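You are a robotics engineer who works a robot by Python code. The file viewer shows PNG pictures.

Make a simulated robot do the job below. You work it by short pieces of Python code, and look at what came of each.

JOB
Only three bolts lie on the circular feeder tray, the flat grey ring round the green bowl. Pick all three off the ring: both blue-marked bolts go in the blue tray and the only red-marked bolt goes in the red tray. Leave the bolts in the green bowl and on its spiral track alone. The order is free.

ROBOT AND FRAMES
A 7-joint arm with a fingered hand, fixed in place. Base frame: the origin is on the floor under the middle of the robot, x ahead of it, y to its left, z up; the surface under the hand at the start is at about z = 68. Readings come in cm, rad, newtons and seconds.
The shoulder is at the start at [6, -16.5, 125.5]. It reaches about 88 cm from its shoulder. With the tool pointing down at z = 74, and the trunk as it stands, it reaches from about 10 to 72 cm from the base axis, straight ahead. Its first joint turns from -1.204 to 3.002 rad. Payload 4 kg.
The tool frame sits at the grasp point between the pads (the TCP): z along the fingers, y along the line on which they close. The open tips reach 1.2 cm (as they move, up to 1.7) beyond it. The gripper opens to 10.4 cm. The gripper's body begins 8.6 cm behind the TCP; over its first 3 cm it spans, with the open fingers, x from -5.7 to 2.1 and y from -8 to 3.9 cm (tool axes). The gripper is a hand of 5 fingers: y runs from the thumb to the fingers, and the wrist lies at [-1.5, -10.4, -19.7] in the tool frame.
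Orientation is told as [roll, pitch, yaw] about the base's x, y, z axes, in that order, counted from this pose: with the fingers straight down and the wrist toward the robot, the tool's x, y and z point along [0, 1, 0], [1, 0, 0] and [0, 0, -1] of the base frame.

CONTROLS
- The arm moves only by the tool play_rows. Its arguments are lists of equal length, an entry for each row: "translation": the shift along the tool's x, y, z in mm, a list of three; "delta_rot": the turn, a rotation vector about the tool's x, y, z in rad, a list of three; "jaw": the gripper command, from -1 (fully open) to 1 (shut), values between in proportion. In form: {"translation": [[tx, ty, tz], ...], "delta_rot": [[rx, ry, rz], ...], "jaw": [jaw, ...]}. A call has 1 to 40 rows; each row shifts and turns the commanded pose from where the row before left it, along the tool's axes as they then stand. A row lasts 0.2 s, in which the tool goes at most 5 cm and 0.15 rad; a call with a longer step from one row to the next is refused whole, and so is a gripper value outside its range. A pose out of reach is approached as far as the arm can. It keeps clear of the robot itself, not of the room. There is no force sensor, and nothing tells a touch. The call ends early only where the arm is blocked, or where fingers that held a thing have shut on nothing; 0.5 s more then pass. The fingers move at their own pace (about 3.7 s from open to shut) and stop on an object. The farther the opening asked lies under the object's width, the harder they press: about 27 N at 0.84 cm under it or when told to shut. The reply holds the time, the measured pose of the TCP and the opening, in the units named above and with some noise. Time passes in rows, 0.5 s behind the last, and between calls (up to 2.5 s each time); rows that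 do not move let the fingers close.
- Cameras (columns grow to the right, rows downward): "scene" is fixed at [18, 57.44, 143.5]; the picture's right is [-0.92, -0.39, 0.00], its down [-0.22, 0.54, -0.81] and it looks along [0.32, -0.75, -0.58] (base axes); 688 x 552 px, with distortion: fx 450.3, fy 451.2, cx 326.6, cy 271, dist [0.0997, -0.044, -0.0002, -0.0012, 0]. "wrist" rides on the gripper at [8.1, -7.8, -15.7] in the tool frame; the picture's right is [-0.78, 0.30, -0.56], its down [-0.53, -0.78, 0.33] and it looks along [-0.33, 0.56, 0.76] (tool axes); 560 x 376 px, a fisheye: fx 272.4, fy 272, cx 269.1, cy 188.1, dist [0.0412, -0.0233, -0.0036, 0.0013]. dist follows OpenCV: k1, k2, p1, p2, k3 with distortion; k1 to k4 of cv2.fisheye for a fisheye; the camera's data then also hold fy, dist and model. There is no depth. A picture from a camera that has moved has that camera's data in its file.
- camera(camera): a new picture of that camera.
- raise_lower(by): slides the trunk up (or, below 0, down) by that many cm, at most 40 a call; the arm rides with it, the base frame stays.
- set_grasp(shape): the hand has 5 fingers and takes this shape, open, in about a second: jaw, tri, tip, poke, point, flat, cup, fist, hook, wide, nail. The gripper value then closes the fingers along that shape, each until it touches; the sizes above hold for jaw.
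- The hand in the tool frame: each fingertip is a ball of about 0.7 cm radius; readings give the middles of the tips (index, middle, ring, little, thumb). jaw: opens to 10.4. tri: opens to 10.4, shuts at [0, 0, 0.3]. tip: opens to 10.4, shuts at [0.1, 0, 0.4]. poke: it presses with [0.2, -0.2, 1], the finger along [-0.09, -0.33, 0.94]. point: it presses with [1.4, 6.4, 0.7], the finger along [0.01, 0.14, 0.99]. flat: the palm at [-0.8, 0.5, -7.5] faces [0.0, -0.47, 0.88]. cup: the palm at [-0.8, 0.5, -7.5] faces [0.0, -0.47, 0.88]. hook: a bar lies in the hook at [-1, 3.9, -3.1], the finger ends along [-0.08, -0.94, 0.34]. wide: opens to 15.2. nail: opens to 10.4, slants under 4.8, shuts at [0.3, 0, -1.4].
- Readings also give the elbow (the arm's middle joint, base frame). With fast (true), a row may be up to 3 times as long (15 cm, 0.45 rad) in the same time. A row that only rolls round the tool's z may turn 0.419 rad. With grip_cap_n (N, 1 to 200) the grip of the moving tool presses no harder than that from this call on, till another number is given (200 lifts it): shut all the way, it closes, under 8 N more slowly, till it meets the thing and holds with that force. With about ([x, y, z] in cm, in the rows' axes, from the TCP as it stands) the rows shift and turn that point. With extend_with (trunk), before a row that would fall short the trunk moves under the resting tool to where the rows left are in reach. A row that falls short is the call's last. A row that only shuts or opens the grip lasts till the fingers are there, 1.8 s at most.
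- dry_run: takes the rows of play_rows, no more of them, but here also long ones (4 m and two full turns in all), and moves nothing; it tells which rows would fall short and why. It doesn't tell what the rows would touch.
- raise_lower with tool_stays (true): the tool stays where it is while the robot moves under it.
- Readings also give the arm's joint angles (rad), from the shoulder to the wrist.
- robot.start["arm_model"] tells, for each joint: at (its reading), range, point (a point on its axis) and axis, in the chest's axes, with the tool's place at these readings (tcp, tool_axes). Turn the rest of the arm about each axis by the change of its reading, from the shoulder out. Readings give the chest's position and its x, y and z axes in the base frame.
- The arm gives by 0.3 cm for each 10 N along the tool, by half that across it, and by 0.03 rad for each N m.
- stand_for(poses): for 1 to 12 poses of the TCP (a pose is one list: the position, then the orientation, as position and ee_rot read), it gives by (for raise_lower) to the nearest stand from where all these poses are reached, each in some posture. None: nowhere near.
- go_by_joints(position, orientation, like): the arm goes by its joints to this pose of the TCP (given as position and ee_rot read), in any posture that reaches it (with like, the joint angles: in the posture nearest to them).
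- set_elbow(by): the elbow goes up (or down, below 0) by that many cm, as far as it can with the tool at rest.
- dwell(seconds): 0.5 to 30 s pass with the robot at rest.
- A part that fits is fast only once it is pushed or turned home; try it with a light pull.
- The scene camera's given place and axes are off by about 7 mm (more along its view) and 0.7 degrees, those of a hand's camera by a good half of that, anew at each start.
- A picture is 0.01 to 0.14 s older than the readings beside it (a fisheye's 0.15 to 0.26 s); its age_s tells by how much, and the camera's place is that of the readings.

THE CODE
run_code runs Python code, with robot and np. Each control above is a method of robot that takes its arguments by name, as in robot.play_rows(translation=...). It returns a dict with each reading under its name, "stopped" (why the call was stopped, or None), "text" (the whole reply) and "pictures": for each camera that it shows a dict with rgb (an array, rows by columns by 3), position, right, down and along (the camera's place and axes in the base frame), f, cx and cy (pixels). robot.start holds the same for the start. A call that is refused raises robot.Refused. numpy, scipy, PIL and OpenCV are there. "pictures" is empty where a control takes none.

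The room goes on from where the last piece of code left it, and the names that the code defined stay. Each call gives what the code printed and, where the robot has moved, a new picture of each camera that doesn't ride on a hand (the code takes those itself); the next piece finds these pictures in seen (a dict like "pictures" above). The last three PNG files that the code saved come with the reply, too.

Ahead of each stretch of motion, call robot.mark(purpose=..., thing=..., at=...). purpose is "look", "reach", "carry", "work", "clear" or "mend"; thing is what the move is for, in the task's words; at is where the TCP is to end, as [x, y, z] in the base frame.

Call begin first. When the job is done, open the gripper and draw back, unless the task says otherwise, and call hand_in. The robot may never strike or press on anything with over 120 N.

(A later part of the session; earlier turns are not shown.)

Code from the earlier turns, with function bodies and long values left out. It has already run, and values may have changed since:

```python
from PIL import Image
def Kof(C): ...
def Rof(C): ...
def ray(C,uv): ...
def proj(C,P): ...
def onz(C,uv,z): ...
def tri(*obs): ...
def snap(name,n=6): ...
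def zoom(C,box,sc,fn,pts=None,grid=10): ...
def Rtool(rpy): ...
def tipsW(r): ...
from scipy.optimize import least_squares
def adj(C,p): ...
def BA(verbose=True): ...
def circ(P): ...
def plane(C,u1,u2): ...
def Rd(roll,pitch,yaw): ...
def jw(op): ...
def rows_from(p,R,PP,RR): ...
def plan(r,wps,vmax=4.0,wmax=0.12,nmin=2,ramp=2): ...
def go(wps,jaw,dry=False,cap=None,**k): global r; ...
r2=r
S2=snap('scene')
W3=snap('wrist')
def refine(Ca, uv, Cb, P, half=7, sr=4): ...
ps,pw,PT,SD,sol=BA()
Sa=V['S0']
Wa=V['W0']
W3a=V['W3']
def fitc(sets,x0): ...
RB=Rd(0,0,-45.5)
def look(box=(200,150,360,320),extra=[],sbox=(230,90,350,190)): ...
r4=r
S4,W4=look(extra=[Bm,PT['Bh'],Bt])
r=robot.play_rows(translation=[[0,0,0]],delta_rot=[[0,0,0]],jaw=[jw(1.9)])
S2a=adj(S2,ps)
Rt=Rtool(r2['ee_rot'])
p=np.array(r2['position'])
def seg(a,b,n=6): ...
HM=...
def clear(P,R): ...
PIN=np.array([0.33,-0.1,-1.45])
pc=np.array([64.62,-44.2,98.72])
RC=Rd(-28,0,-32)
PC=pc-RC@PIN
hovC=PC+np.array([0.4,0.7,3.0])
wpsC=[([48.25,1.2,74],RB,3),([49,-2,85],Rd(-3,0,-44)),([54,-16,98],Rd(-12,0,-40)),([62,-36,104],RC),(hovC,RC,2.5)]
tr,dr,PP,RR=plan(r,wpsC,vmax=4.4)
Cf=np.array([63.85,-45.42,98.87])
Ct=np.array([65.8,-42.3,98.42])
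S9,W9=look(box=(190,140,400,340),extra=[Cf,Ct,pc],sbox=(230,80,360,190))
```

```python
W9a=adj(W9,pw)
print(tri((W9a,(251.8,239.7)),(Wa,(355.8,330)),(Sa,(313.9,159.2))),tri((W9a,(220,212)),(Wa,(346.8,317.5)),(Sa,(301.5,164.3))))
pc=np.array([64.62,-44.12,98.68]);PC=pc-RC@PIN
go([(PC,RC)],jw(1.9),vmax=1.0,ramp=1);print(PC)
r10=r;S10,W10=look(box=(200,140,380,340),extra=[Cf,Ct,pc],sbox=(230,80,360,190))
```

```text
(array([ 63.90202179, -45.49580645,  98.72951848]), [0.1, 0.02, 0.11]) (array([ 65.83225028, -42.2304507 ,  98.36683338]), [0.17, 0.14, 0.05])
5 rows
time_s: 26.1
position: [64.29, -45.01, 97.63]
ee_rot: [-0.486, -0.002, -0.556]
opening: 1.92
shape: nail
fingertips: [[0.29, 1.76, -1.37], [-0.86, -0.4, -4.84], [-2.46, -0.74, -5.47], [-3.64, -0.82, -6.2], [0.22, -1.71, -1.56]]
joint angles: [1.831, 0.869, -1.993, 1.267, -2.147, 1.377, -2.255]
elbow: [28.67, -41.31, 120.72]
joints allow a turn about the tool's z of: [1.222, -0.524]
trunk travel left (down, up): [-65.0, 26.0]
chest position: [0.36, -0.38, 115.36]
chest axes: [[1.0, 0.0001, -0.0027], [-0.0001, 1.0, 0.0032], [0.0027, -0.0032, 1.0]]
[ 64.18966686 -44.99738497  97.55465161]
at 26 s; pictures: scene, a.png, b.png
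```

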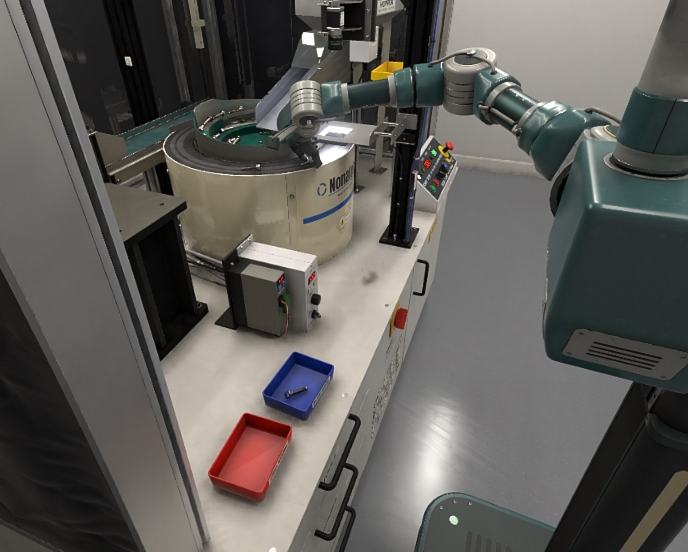

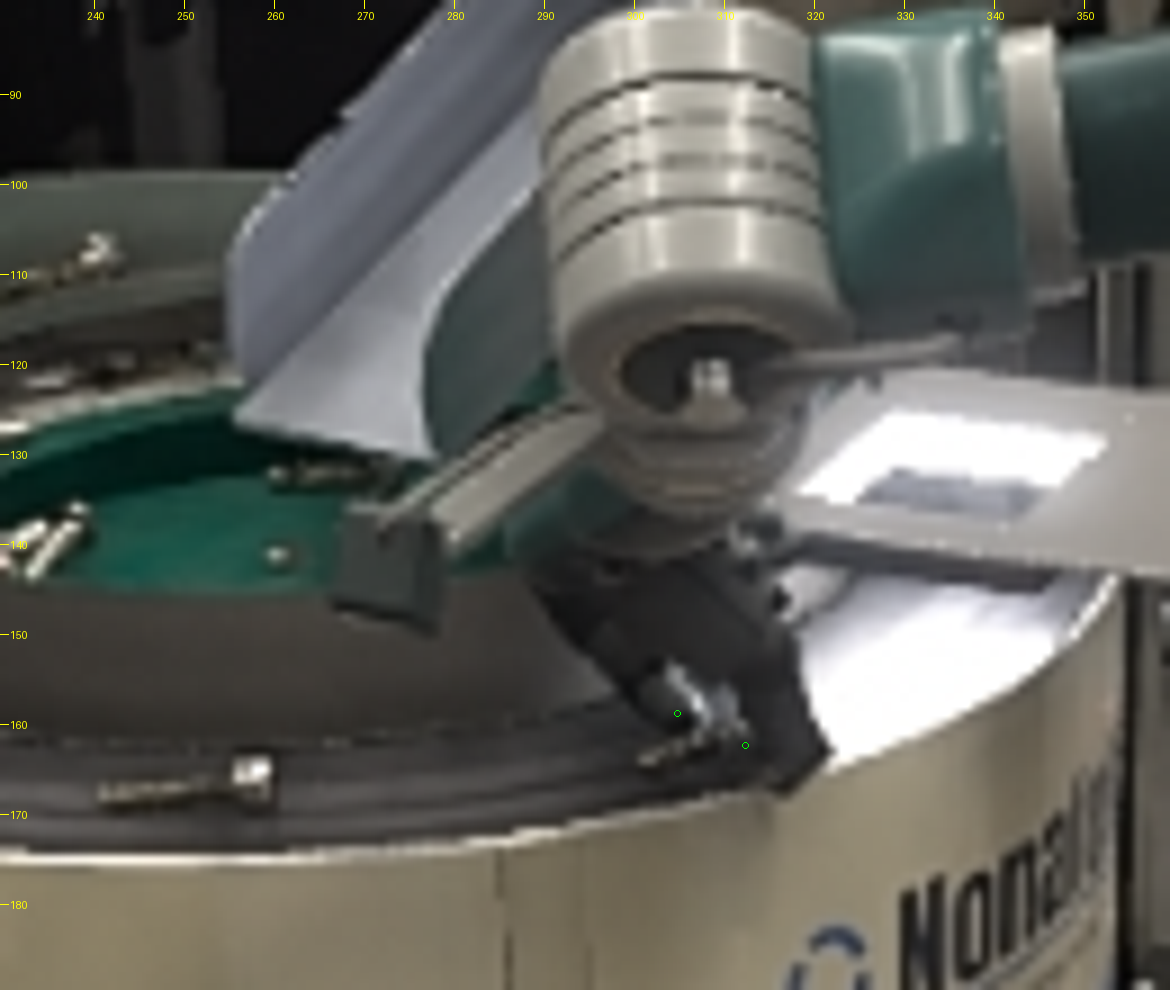

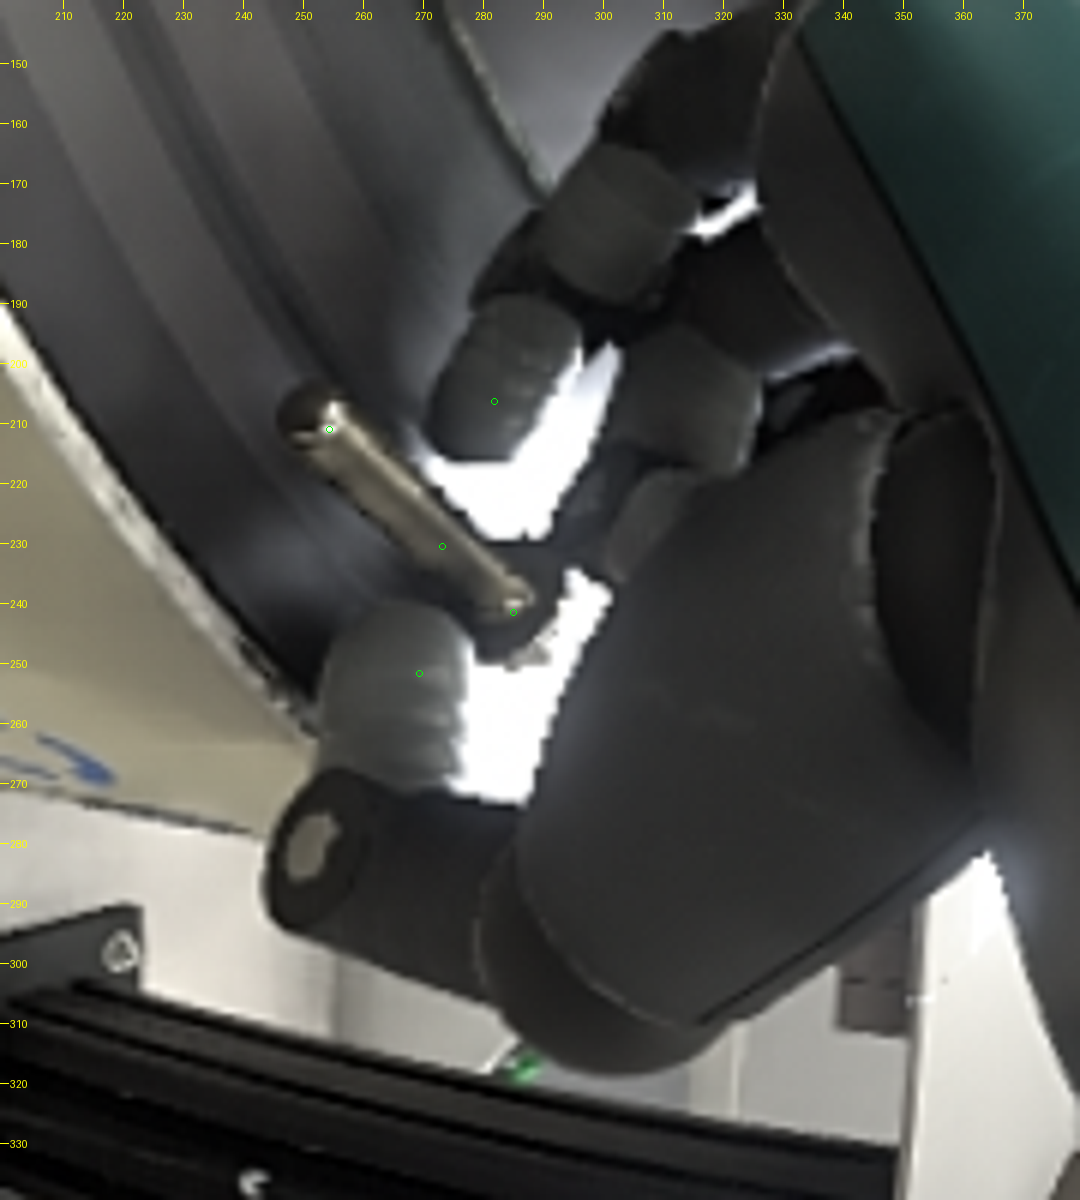

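```python
def wrows(ds,jaw,**k):
    global r
    R=Rtool(r['ee_rot']); r=robot.play_rows(translation=[(R.T@np.array(d)*10).tolist() for d in ds],delta_rot=[[0,0,0]]*len(ds),jaw=[jaw]*len(ds),**k)
    print(r['stopped'],r['position'],r['ee_rot'],r['opening'],r['fingertips']);return r
wrows([[0,0,-.1],[0,0,0],[0,0,0]],1,grip_cap_n=5)
if r['opening']>0.2:
    robot.mark(purpose='carry',thing='second blue-marked bolt to the blue tray',at=[47.8,-2,68.5])
    wrows([[0,0,.6],[.03,.1,.8],[.03,.2,.8],[0,.3,.8],[0,.4,.8]],1)
r11=r;S11,W11=look(box=(200,140,380,340),extra=[Cf,Ct,pc],sbox=(230,80,360,190))
zoom(S11,(250,340,345,430),10,'c.png')
```

```text
None [64.42, -45.13, 97.74] [-0.483, -0.005, -0.56] 0.42 [[0.35, 0.85, -1.28], [-0.86, -0.4, -4.84], [-2.46, -0.74, -5.47], [-3.64, -0.82, -6.2], [0.18, -1.2, -1.43]]
None [64.15, -43.9, 101.46] [-0.485, -0.001, -0.557] 0.3 [[0.39, 0.67, -1.32], [-0.83, -0.26, -5.42], [-2.48, -0.58, -6.11], [-3.68, -0.54, -6.71], [0.25, -1.17, -1.51]]
at 29 s; pictures: scene, a.png, b.png, c.png
```

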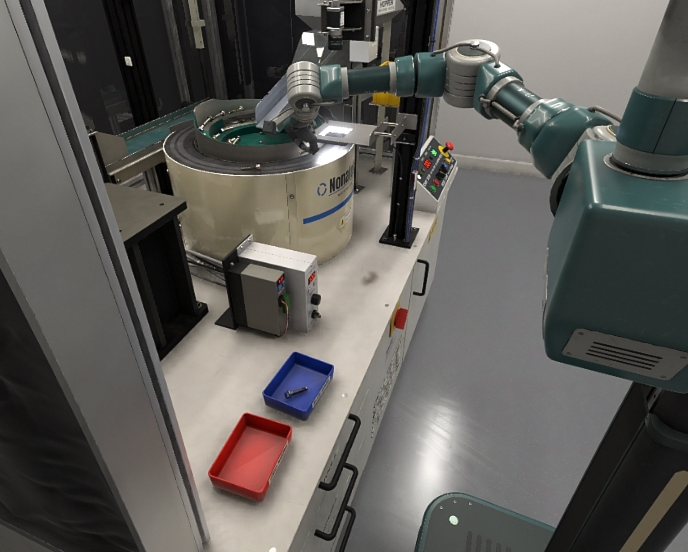

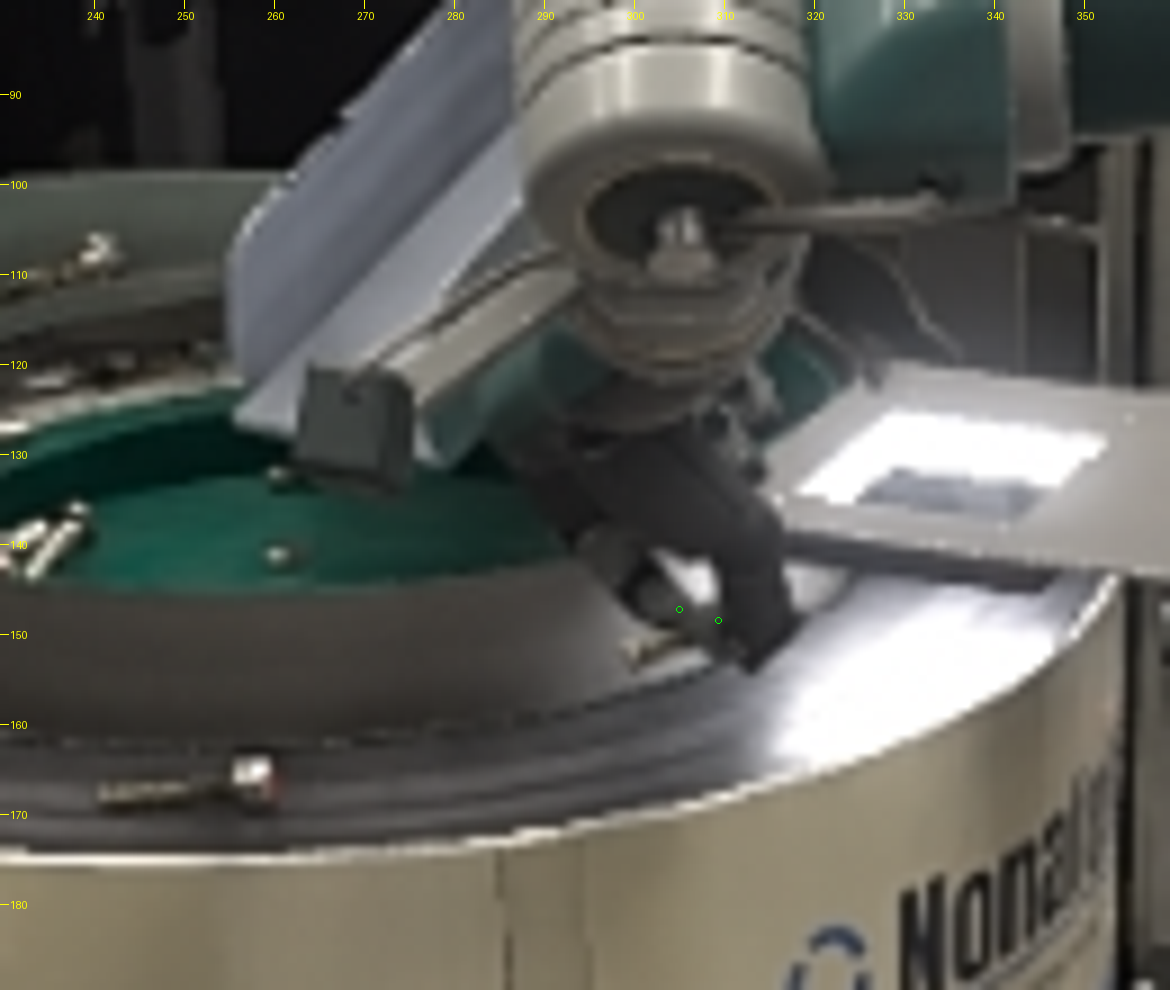

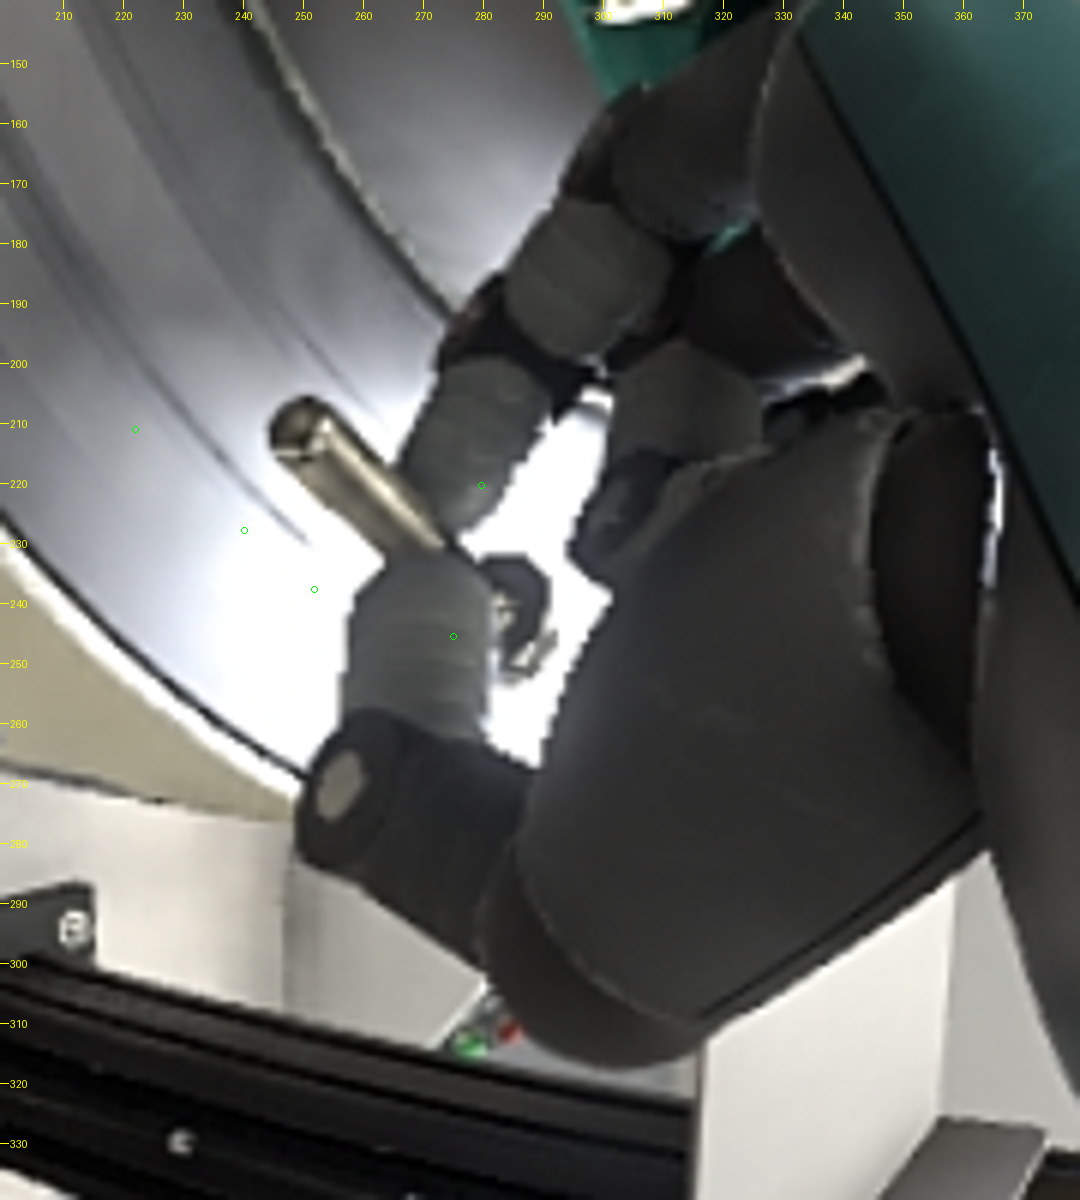

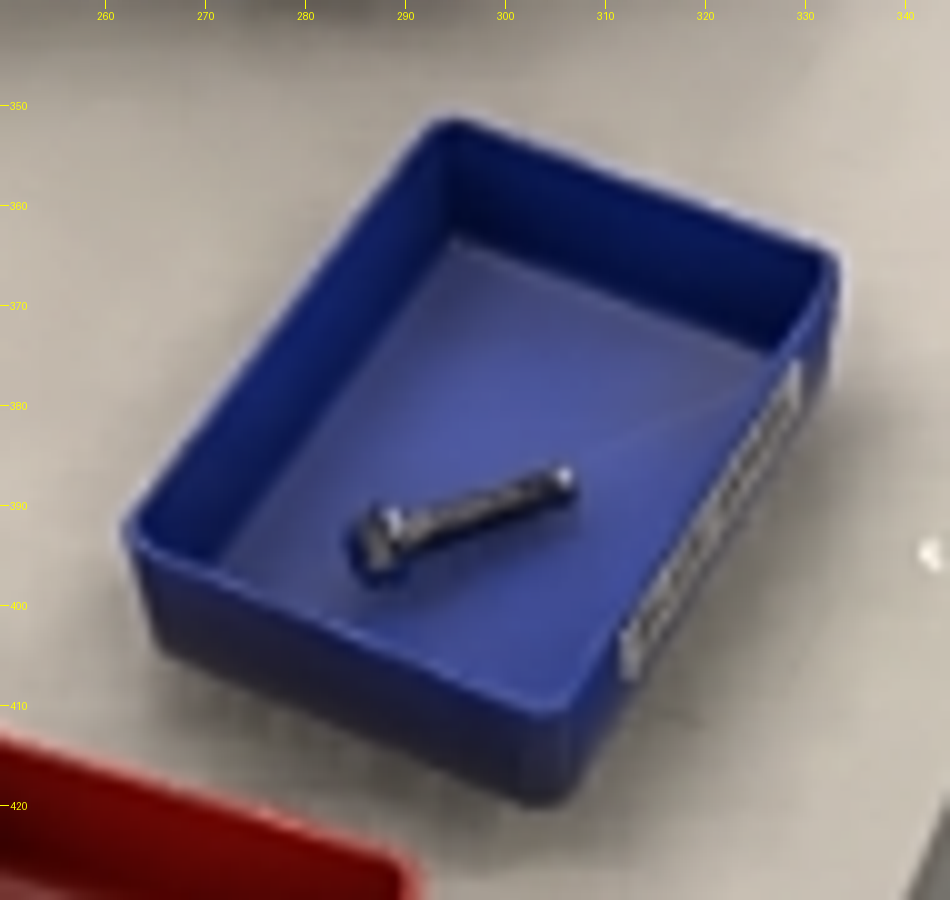

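```python
RT2=Rd(-18,0,-45);P2=np.array([47.9,-2.2,70.15])-RT2@PIN;print(P2)
print((P2+HM@RT2.T)[np.argsort((HM@RT2.T)[:,2])[:22]].round(1).tolist())
wps=[([62.5,-38.5,103],RC,2.5),([54,-16,97.5],Rd(-23,0,-38)),([48.0,-4,84],RT2),(P2+[0,0,5.5],RT2,3.5),(P2,RT2,1.8)]
print(go(wps,1,dry=True,vmax=4.2).round(1).tolist())
```

```text
[47.43194955 -2.8094718  68.87294366]
[[50.2, -4.3, 70.8], [50.5, -4.4, 71.1], [50.8, -4.5, 71.5], [51.1, -4.6, 71.8], [51.4, -4.7, 72.2], [47.9, -3.2, 72.2], [48.3, -3.6, 72.3], [48.6, -4.0, 72.3], [49.0, -4.4, 72.4], [49.4, -4.8, 72.4], [49.8, -5.1, 72.4], [49.8, -5.1, 72.4], [51.7, -4.8, 72.6], [51.7, -4.8, 72.6], [46.5, -3.7, 73.3], [51.7, -4.4, 73.3], [50.0, -4.9, 73.3], [46.9, -4.1, 73.3], [47.3, -4.6, 73.4], [47.6, -5.0, 73.4], [48.0, -5.4, 73.5], [48.4, -5.8, 73.5]]
21 every row is in reach
fingertips at the last pose, as now bent (base frame): [[48.8, -2.9, 69.7], [48.2, -2.0, 74.0], [47.0, -2.8, 75.2], [46.4, -3.4, 76.1], [47.5, -1.6, 69.9]]
[[64.0, -43.3, 101.8], [63.6, -41.9, 102.4], [62.8, -39.5, 102.9], [61.9, -36.7, 102.9], [60.7, -33.1, 102.5], [59.2, -29.1, 101.7], [57.6, -25.0, 100.7], [56.1, -20.9, 99.4], [54.6, -17.3, 98.1], [53.1, -14.1, 96.4], [51.5, -10.9, 94.0], [50.0, -7.8, 90.8], [48.7, -5.4, 87.4], [48.0, -4.0, 84.1], [47.7, -3.4, 80.6], [47.5, -3.0, 76.9], [47.4, -2.8, 74.1], [47.4, -2.8, 71.9], [47.4, -2.8, 70.1], [47.4, -2.8, 69.2], [47.4, -2.8, 68.9]]
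at 29 s; pictures: scene
```

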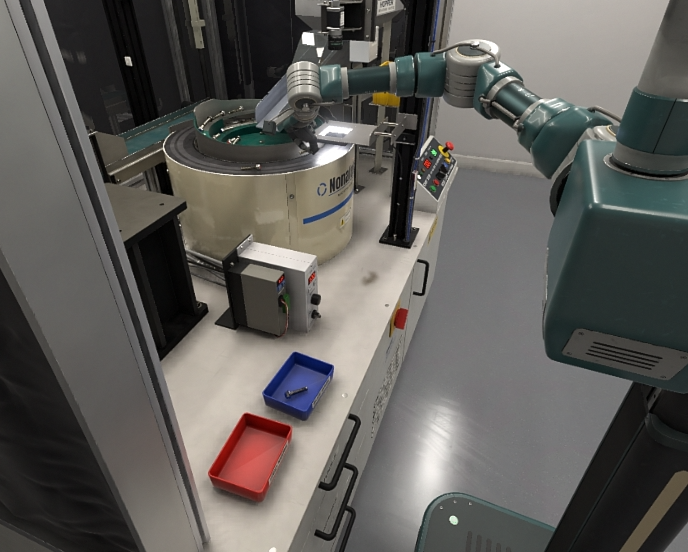

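```python
P2=P2+[-.2,0,0]
robot.mark(purpose='carry',thing='second blue-marked bolt to the blue tray',at=P2.round(1).tolist())
wps=[([62.5,-38.5,103],RC,2.5),([54,-16,97.5],Rd(-23,0,-38)),([48.0,-4,84],RT2),(P2+[0,0,5.5],RT2,3.5),(P2,RT2,1.8)]
go(wps,1,vmax=4.2)
r12=r;S12,W12=look(box=(160,90,380,340),sbox=(230,310,360,430))
```

```text
21 rows
time_s: 33.9
position: [47.63, -2.93, 68.68]
ee_rot: [-0.316, -0.004, -0.786]
opening: 0.3
shape: nail
fingertips: [[0.39, 0.76, -1.45], [-0.76, -0.24, -5.33], [-2.48, -0.58, -6.11], [-3.71, -0.75, -6.66], [0.23, -1.12, -1.51]]
joint angles: [1.325, 0.096, -2.129, 1.435, -2.091, 1.623, -0.902]
elbow: [38.81, -17.76, 106.16]
joints allow a turn about the tool's z of: [1.571, -1.571]
trunk travel left (down, up): [-65.0, 26.0]
chest position: [0.32, -0.2, 115.43]
chest axes: [[1.0, 0.0, -0.0029], [0.0, 1.0, 0.001], [0.0029, -0.001, 1.0]]
at 34 s; pictures: scene, a.png, b.png
```

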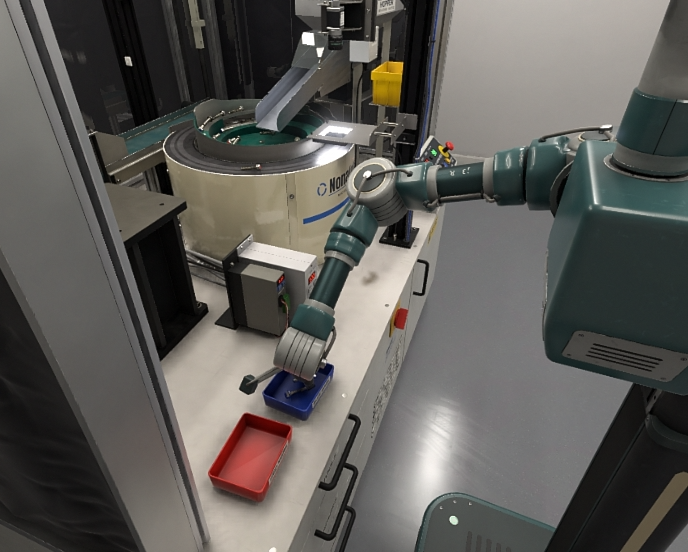

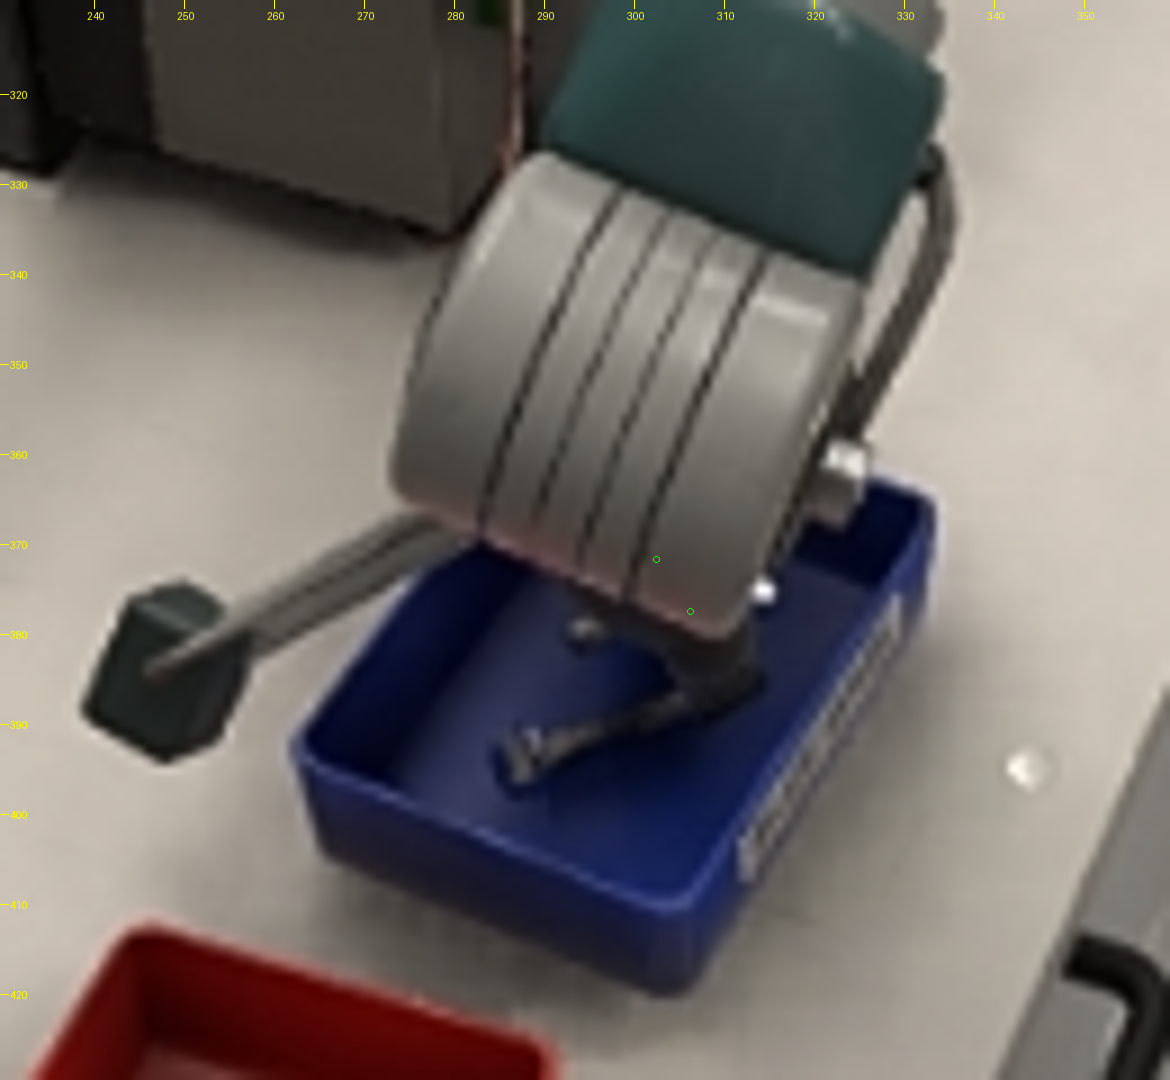

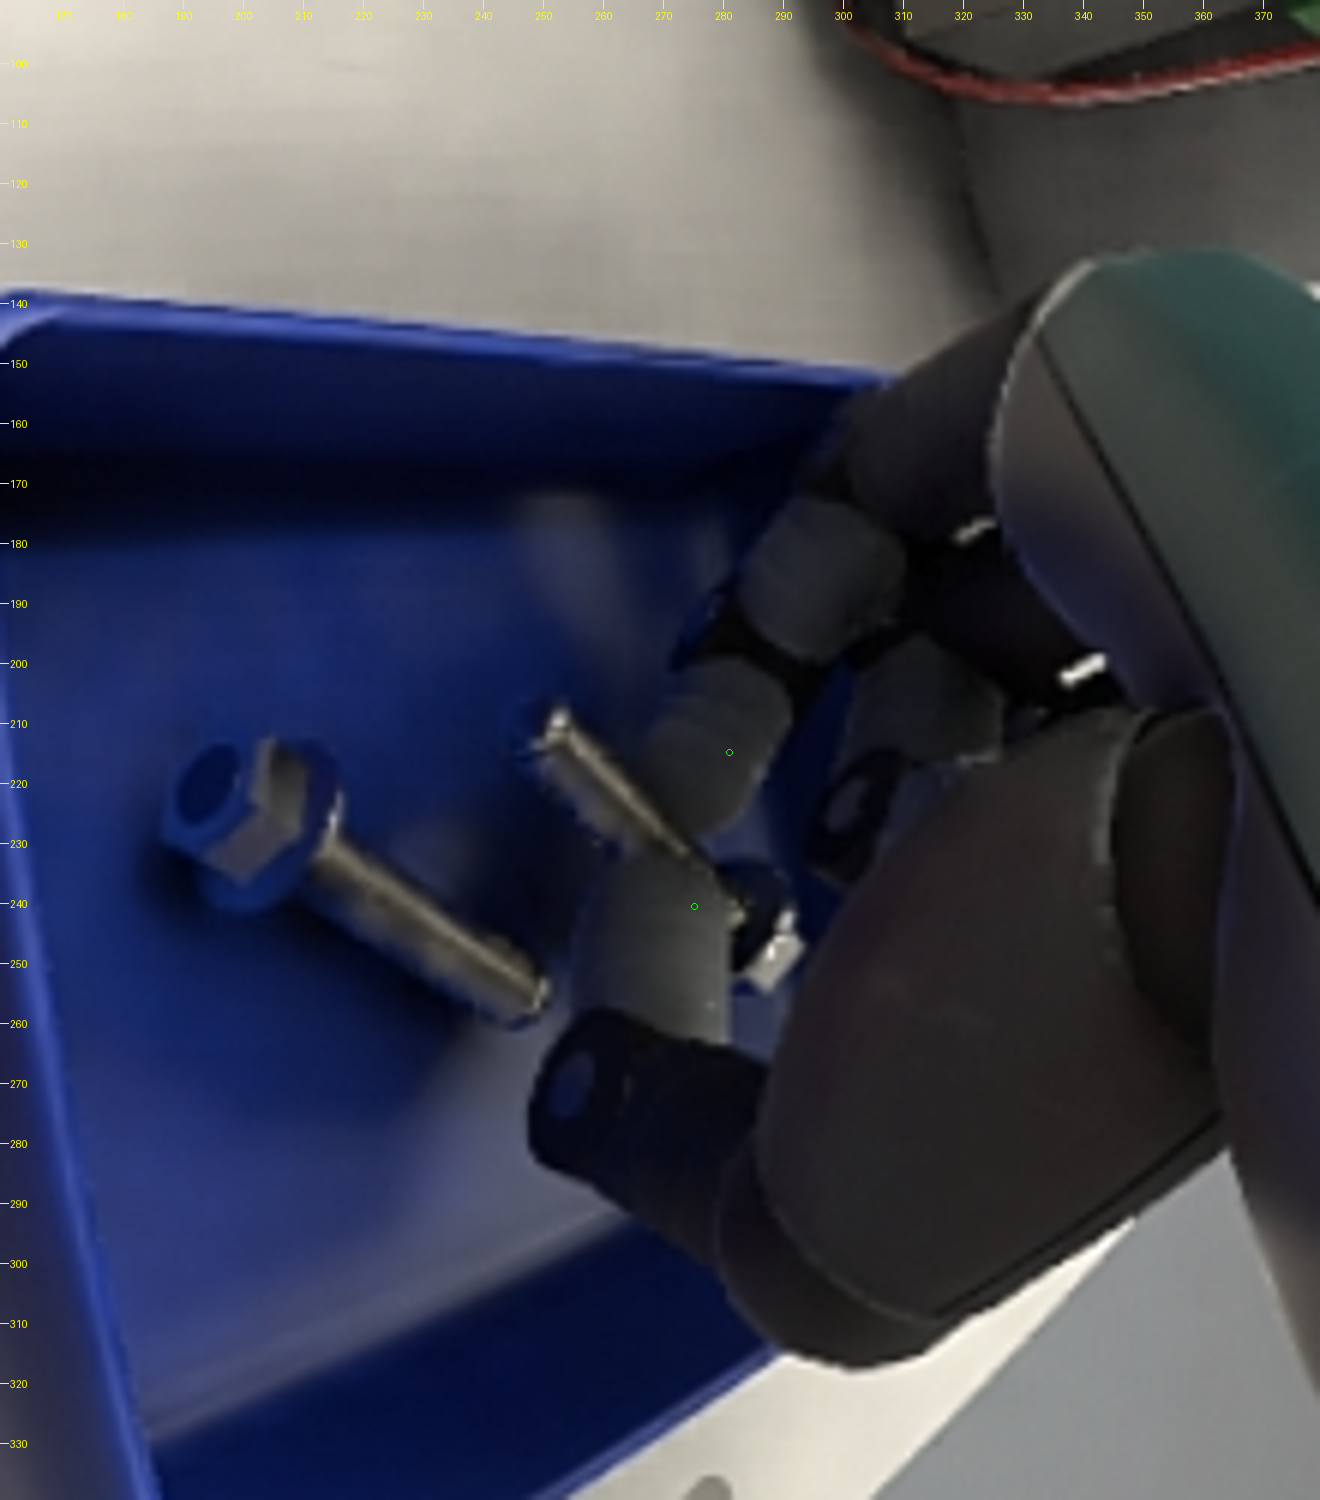

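```python
robot.mark(purpose='clear',thing='second blue-marked bolt in the blue tray',at=[47.6,-2.9,75])
wrows([[0,0,0]],jw(1.9))
r13=r;S13,W13=look(box=(160,130,340,300),sbox=(250,340,350,430))
Am=onz(W3a,(162.6,186),98.88);At=onz(W3a,(133.3,142.5),98.38);print(Am,At,onz(W9a,(165.5,61),98.88))
W4a=adj(W4,pw);zoom(W4a,(110,70,230,190),8,'c.png',pts=proj(W4a,[Am,At]))
dA=(At-Am)[:2]/np.linalg.norm((At-Am)[:2]);yawA=np.degrees(np.arctan2(dA[1],dA[0]))-90;pa=np.r_[Am[:2]+2.2*dA,98.7];print(yawA,pa)
for yaw in (-69,-65):
  for roll in (6,9,12,15):
    R=Rd(roll,0,yaw);P=pa-R@PIN
    print(yaw,roll,P.round(2),clear(P,R),robot.stand_for(poses=[list(P)+list(np.radians([roll,0,yaw]))])['text'],np.linalg.norm(P+R@[-1.5,-10.4,-19.7]-[6,-16.7,115.4]).round(1))
    w=[([47.6,-2.8,75],RT2,3),([48.5,-4,86],Rd(-13,0,-47)),([56,-14,98],Rd(-2,0,-55)),([71,-30,103.5],R),(P+[-.2,.2,3],R,2.5),(P,R,1)]
    tr,dr,PP,RR=plan(r,w,vmax=4.4);print('  ',len(tr),robot.dry_run(translation=tr,delta_rot=dr,jaw=[jw(1.9)]*len(tr))['text'].split('fingertips')[0][:400])
```

```text
None [47.63, -2.95, 68.68] [-0.316, -0.004, -0.786] 1.89 [[0.36, 1.72, -1.42], [-0.93, -0.39, -4.75], [-2.53, -0.74, -5.64], [-3.73, -0.82, -6.21], [0.3, -1.79, -1.49]]
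[ 74.15304595 -35.96134762  98.88      ] [ 78.6137247  -34.38073734  98.38      ] [ 74.12708875 -35.88812297  98.88      ]
-70.48857490851496 [ 76.22671075 -35.22655901  98.7       ]
-69 6 [ 76.1  -35.38  97.22] [ 9.57 -0.17  0.49] by: None 63.9
   23 every row is in reach

-69 9 [ 76.17 -35.36  97.22] [ 9.26 -0.17  0.49] by: None 63.1
   23 every row is in reach

-69 12 [ 76.24 -35.33  97.21] [ 8.98 -0.16  0.48] by: 0.0 62.3
   23 every row is in reach

-69 15 [ 76.32 -35.3   97.21] [ 8.72 -0.15  0.47] by: 0.0 61.5
   23 every row is in reach

-65 6 [ 76.11 -35.39  97.22] [ 9.41 -0.19  0.49] by: None 63.4
   23 every row is in reach

-65 9 [ 76.18 -35.36  97.22] [ 9.07 -0.19  0.49] by: 0.0 62.7
   23 every row is in reach

-65 12 [ 76.25 -35.33  97.21] [ 8.76 -0.2   0.48] by: 0.0 61.9
   23 every row is in reach

-65 15 [ 76.32 -35.29  97.21] [ 8.47 -0.2   0.47] by: 0.0 61.2
   23 every row is in reach
at 35 s; pictures: scene, a.png, b.png, c.png
```

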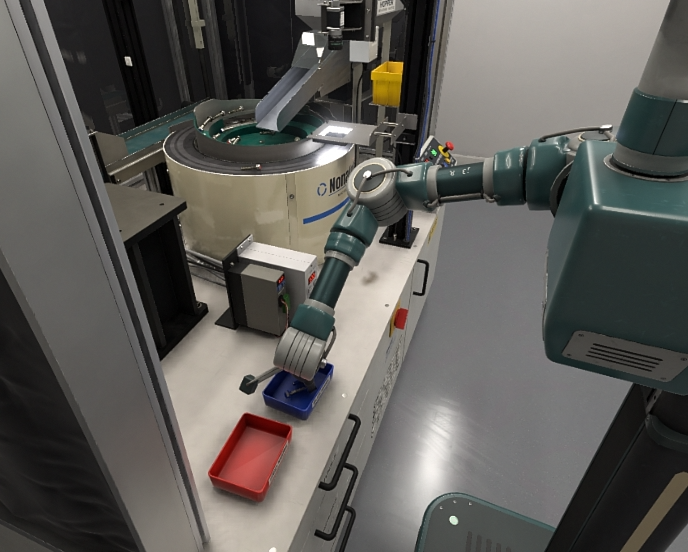

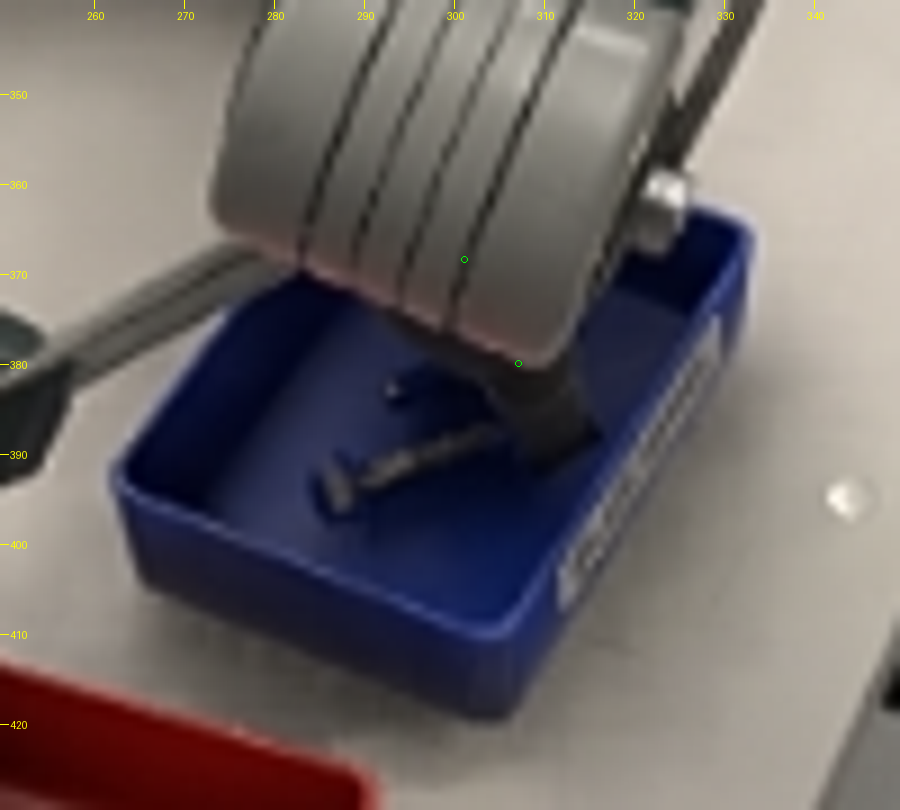

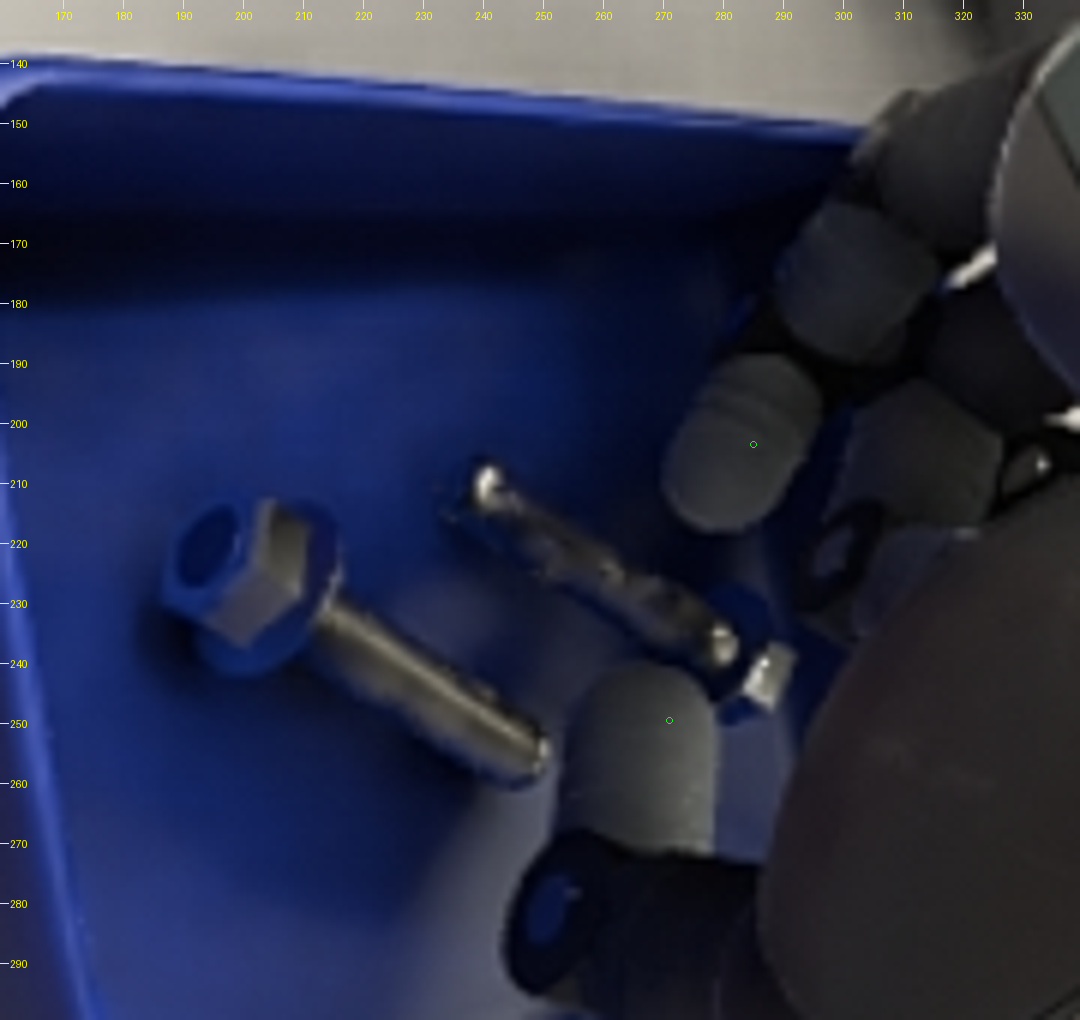

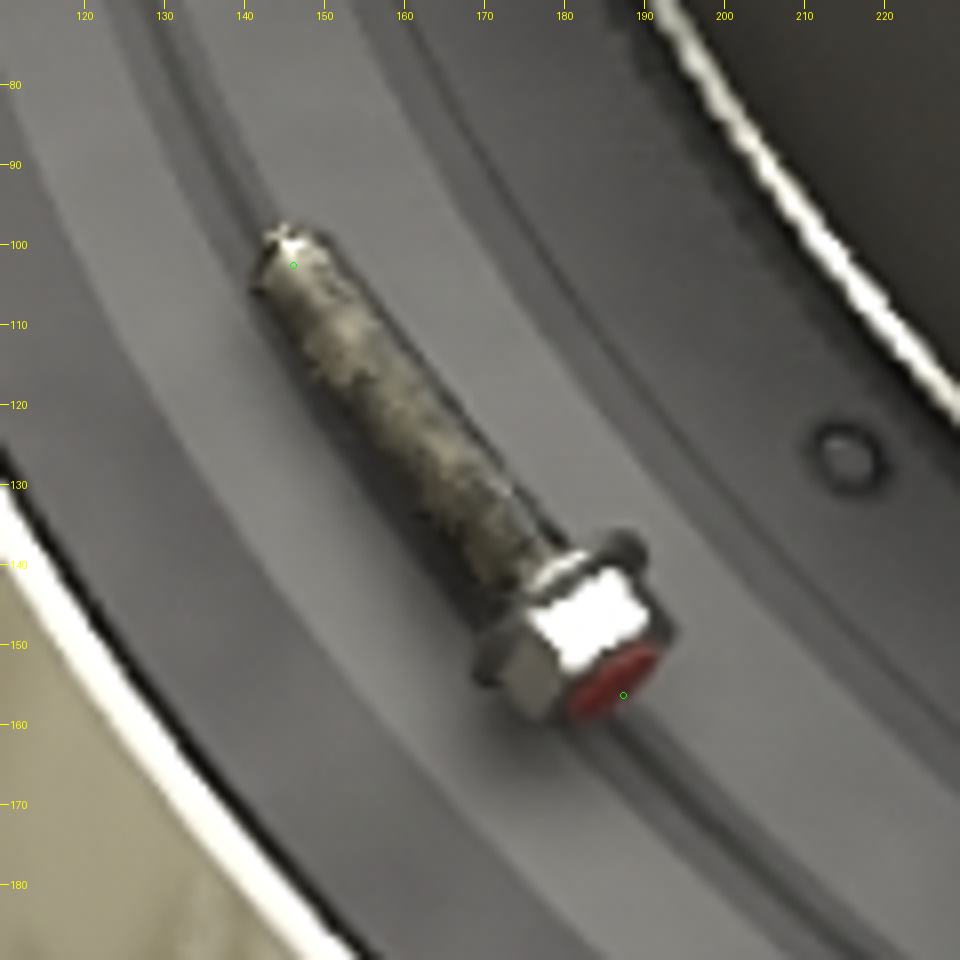

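```python
def green_edge(C,rows,u0,u1):
    im=C['rgb'].astype(float);g=im[...,1]-im[...,0];out=[]
    for v in rows:
        x=g[v,u0:u1];i=np.argmax(x>22)
        if i>0: out.append((u0+i-.5,v))
    return out
sets=[(W3a,green_edge(W3,range(70,180,10),180,290)),(W9a,green_edge(W9,range(10,150,12),230,310)),(W4a,green_edge(W4,range(30,120,10),200,330)),(Sa,[(220,140.5),(240,144.5),(260,145.5),(280,144.3),(300,141)])]
cen=np.array([85.6,-57.5])
def f(x):
    out=[]
    for C,U in sets:
        for u in U:
            z=x[1]
            for _ in range(3):
                P=onz(C,u,z);a=np.arctan2(*(P[:2]-cen)[::-1])-np.radians(113);z=x[1]+x[2]*a
            out.append(np.linalg.norm(P[:2]-cen)-x[0])
    return out
s=least_squares(f,[18.5,102,0],loss='soft_l1',f_scale=.2);print(s.x.round(2),np.round(s.fun,2))
Rt=Rtool(r4['ee_rot']);p=np.array(r4['position'])
for n,u,x in [('DIP',(284.3,181),1.1),('PIP',(307,151.7),1.2)]:
    o,d=ray(W4a,u);o=Rt.T@(o-p);d=Rt.T@d;print(n,(o+d*(x-o[0])/d[0]).round(2))
print(np.linalg.norm(pa[:2]-cen))
```

```text
[ 18.31 102.08  -0.58] [ 0.07  0.08  0.06  0.02 -0.05  0.04  0.02 -0.03 -0.08 -0.12 -0.08  0.15
  0.12  0.14  0.06  0.01 -0.01  0.02  0.07 -0.13 -0.14 -0.11 -0.33  0.06
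  0.09  0.08  0.03  0.01 -0.06 -0.01 -0.09 -0.05 -0.54 -0.07  0.07  0.05
  0.18]
DIP [ 1.1   3.2  -1.91]
PIP [ 1.2   4.78 -3.92]
24.165362082888088
at 35 s; pictures: none, as the robot has not moved
```

```python
RA=Rd(9,-3,-69);PA=pa+[.08,.03,0]-RA@np.array([.33,0,-1.45]);print(PA)
robot.mark(purpose='reach',thing='red-marked bolt on the ring',at=PA.round(1).tolist())
w=[([47.55,-2.8,75],RT2,3),([48.5,-4,86],Rd(-13,0,-47)),([56,-14,98],Rd(-2,-1,-55)),([71,-29.5,103.5],RA),(PA+[-.1,.3,3],RA,2.5)]
tr,dr,PP,RR=plan(r,w,vmax=4.4)
J=[jw(1.9)]*5+[jw(1.55)]*(len(tr)-5)
d=robot.dry_run(translation=tr,delta_rot=dr,jaw=J)['text'];print(d)
if d.startswith('every row'):
    r=robot.play_rows(translation=tr,delta_rot=dr,jaw=J);print(r['text'])
r14=r;S14,W14=look(box=(190,110,380,320),extra=[Am,At,pa],sbox=(190,80,320,190))
zoom(S14,(250,340,345,430),10,'c.png')
```

```text
[ 76.24201515 -35.30457266  97.21826199]
every row is in reach
fingertips at the last pose, as now bent (base frame): [[76.6, -36.6, 101.6], [74.3, -35.2, 104.6], [72.5, -35.4, 105.1], [71.3, -35.8, 105.5], [75.4, -33.4, 101.5]]
time_s: 40.1
position: [76.13, -35.16, 100.08]
ee_rot: [0.155, -0.05, -1.203]
opening: 1.54
shape: nail
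fingertips: [[0.36, 1.52, -1.33], [-0.91, -0.41, -4.68], [-2.5, -0.74, -5.52], [-3.73, -0.82, -6.21], [0.24, -1.57, -1.49]]
joint angles: [1.763, 0.522, -1.916, 0.81, -1.977, 1.323, -1.524]
elbow: [35.86, -31.91, 120.46]
joints allow a turn about the tool's z of: [0.349, -1.222]
trunk travel left (down, up): [-65.0, 26.0]
chest position: [0.49, -0.41, 115.28]
chest axes: [[1.0, 0.0, -0.0036], [0.0, 1.0, 0.0028], [0.0036, -0.0028, 1.0]]
at 40 s; pictures: scene, a.png, b.png, c.png
```

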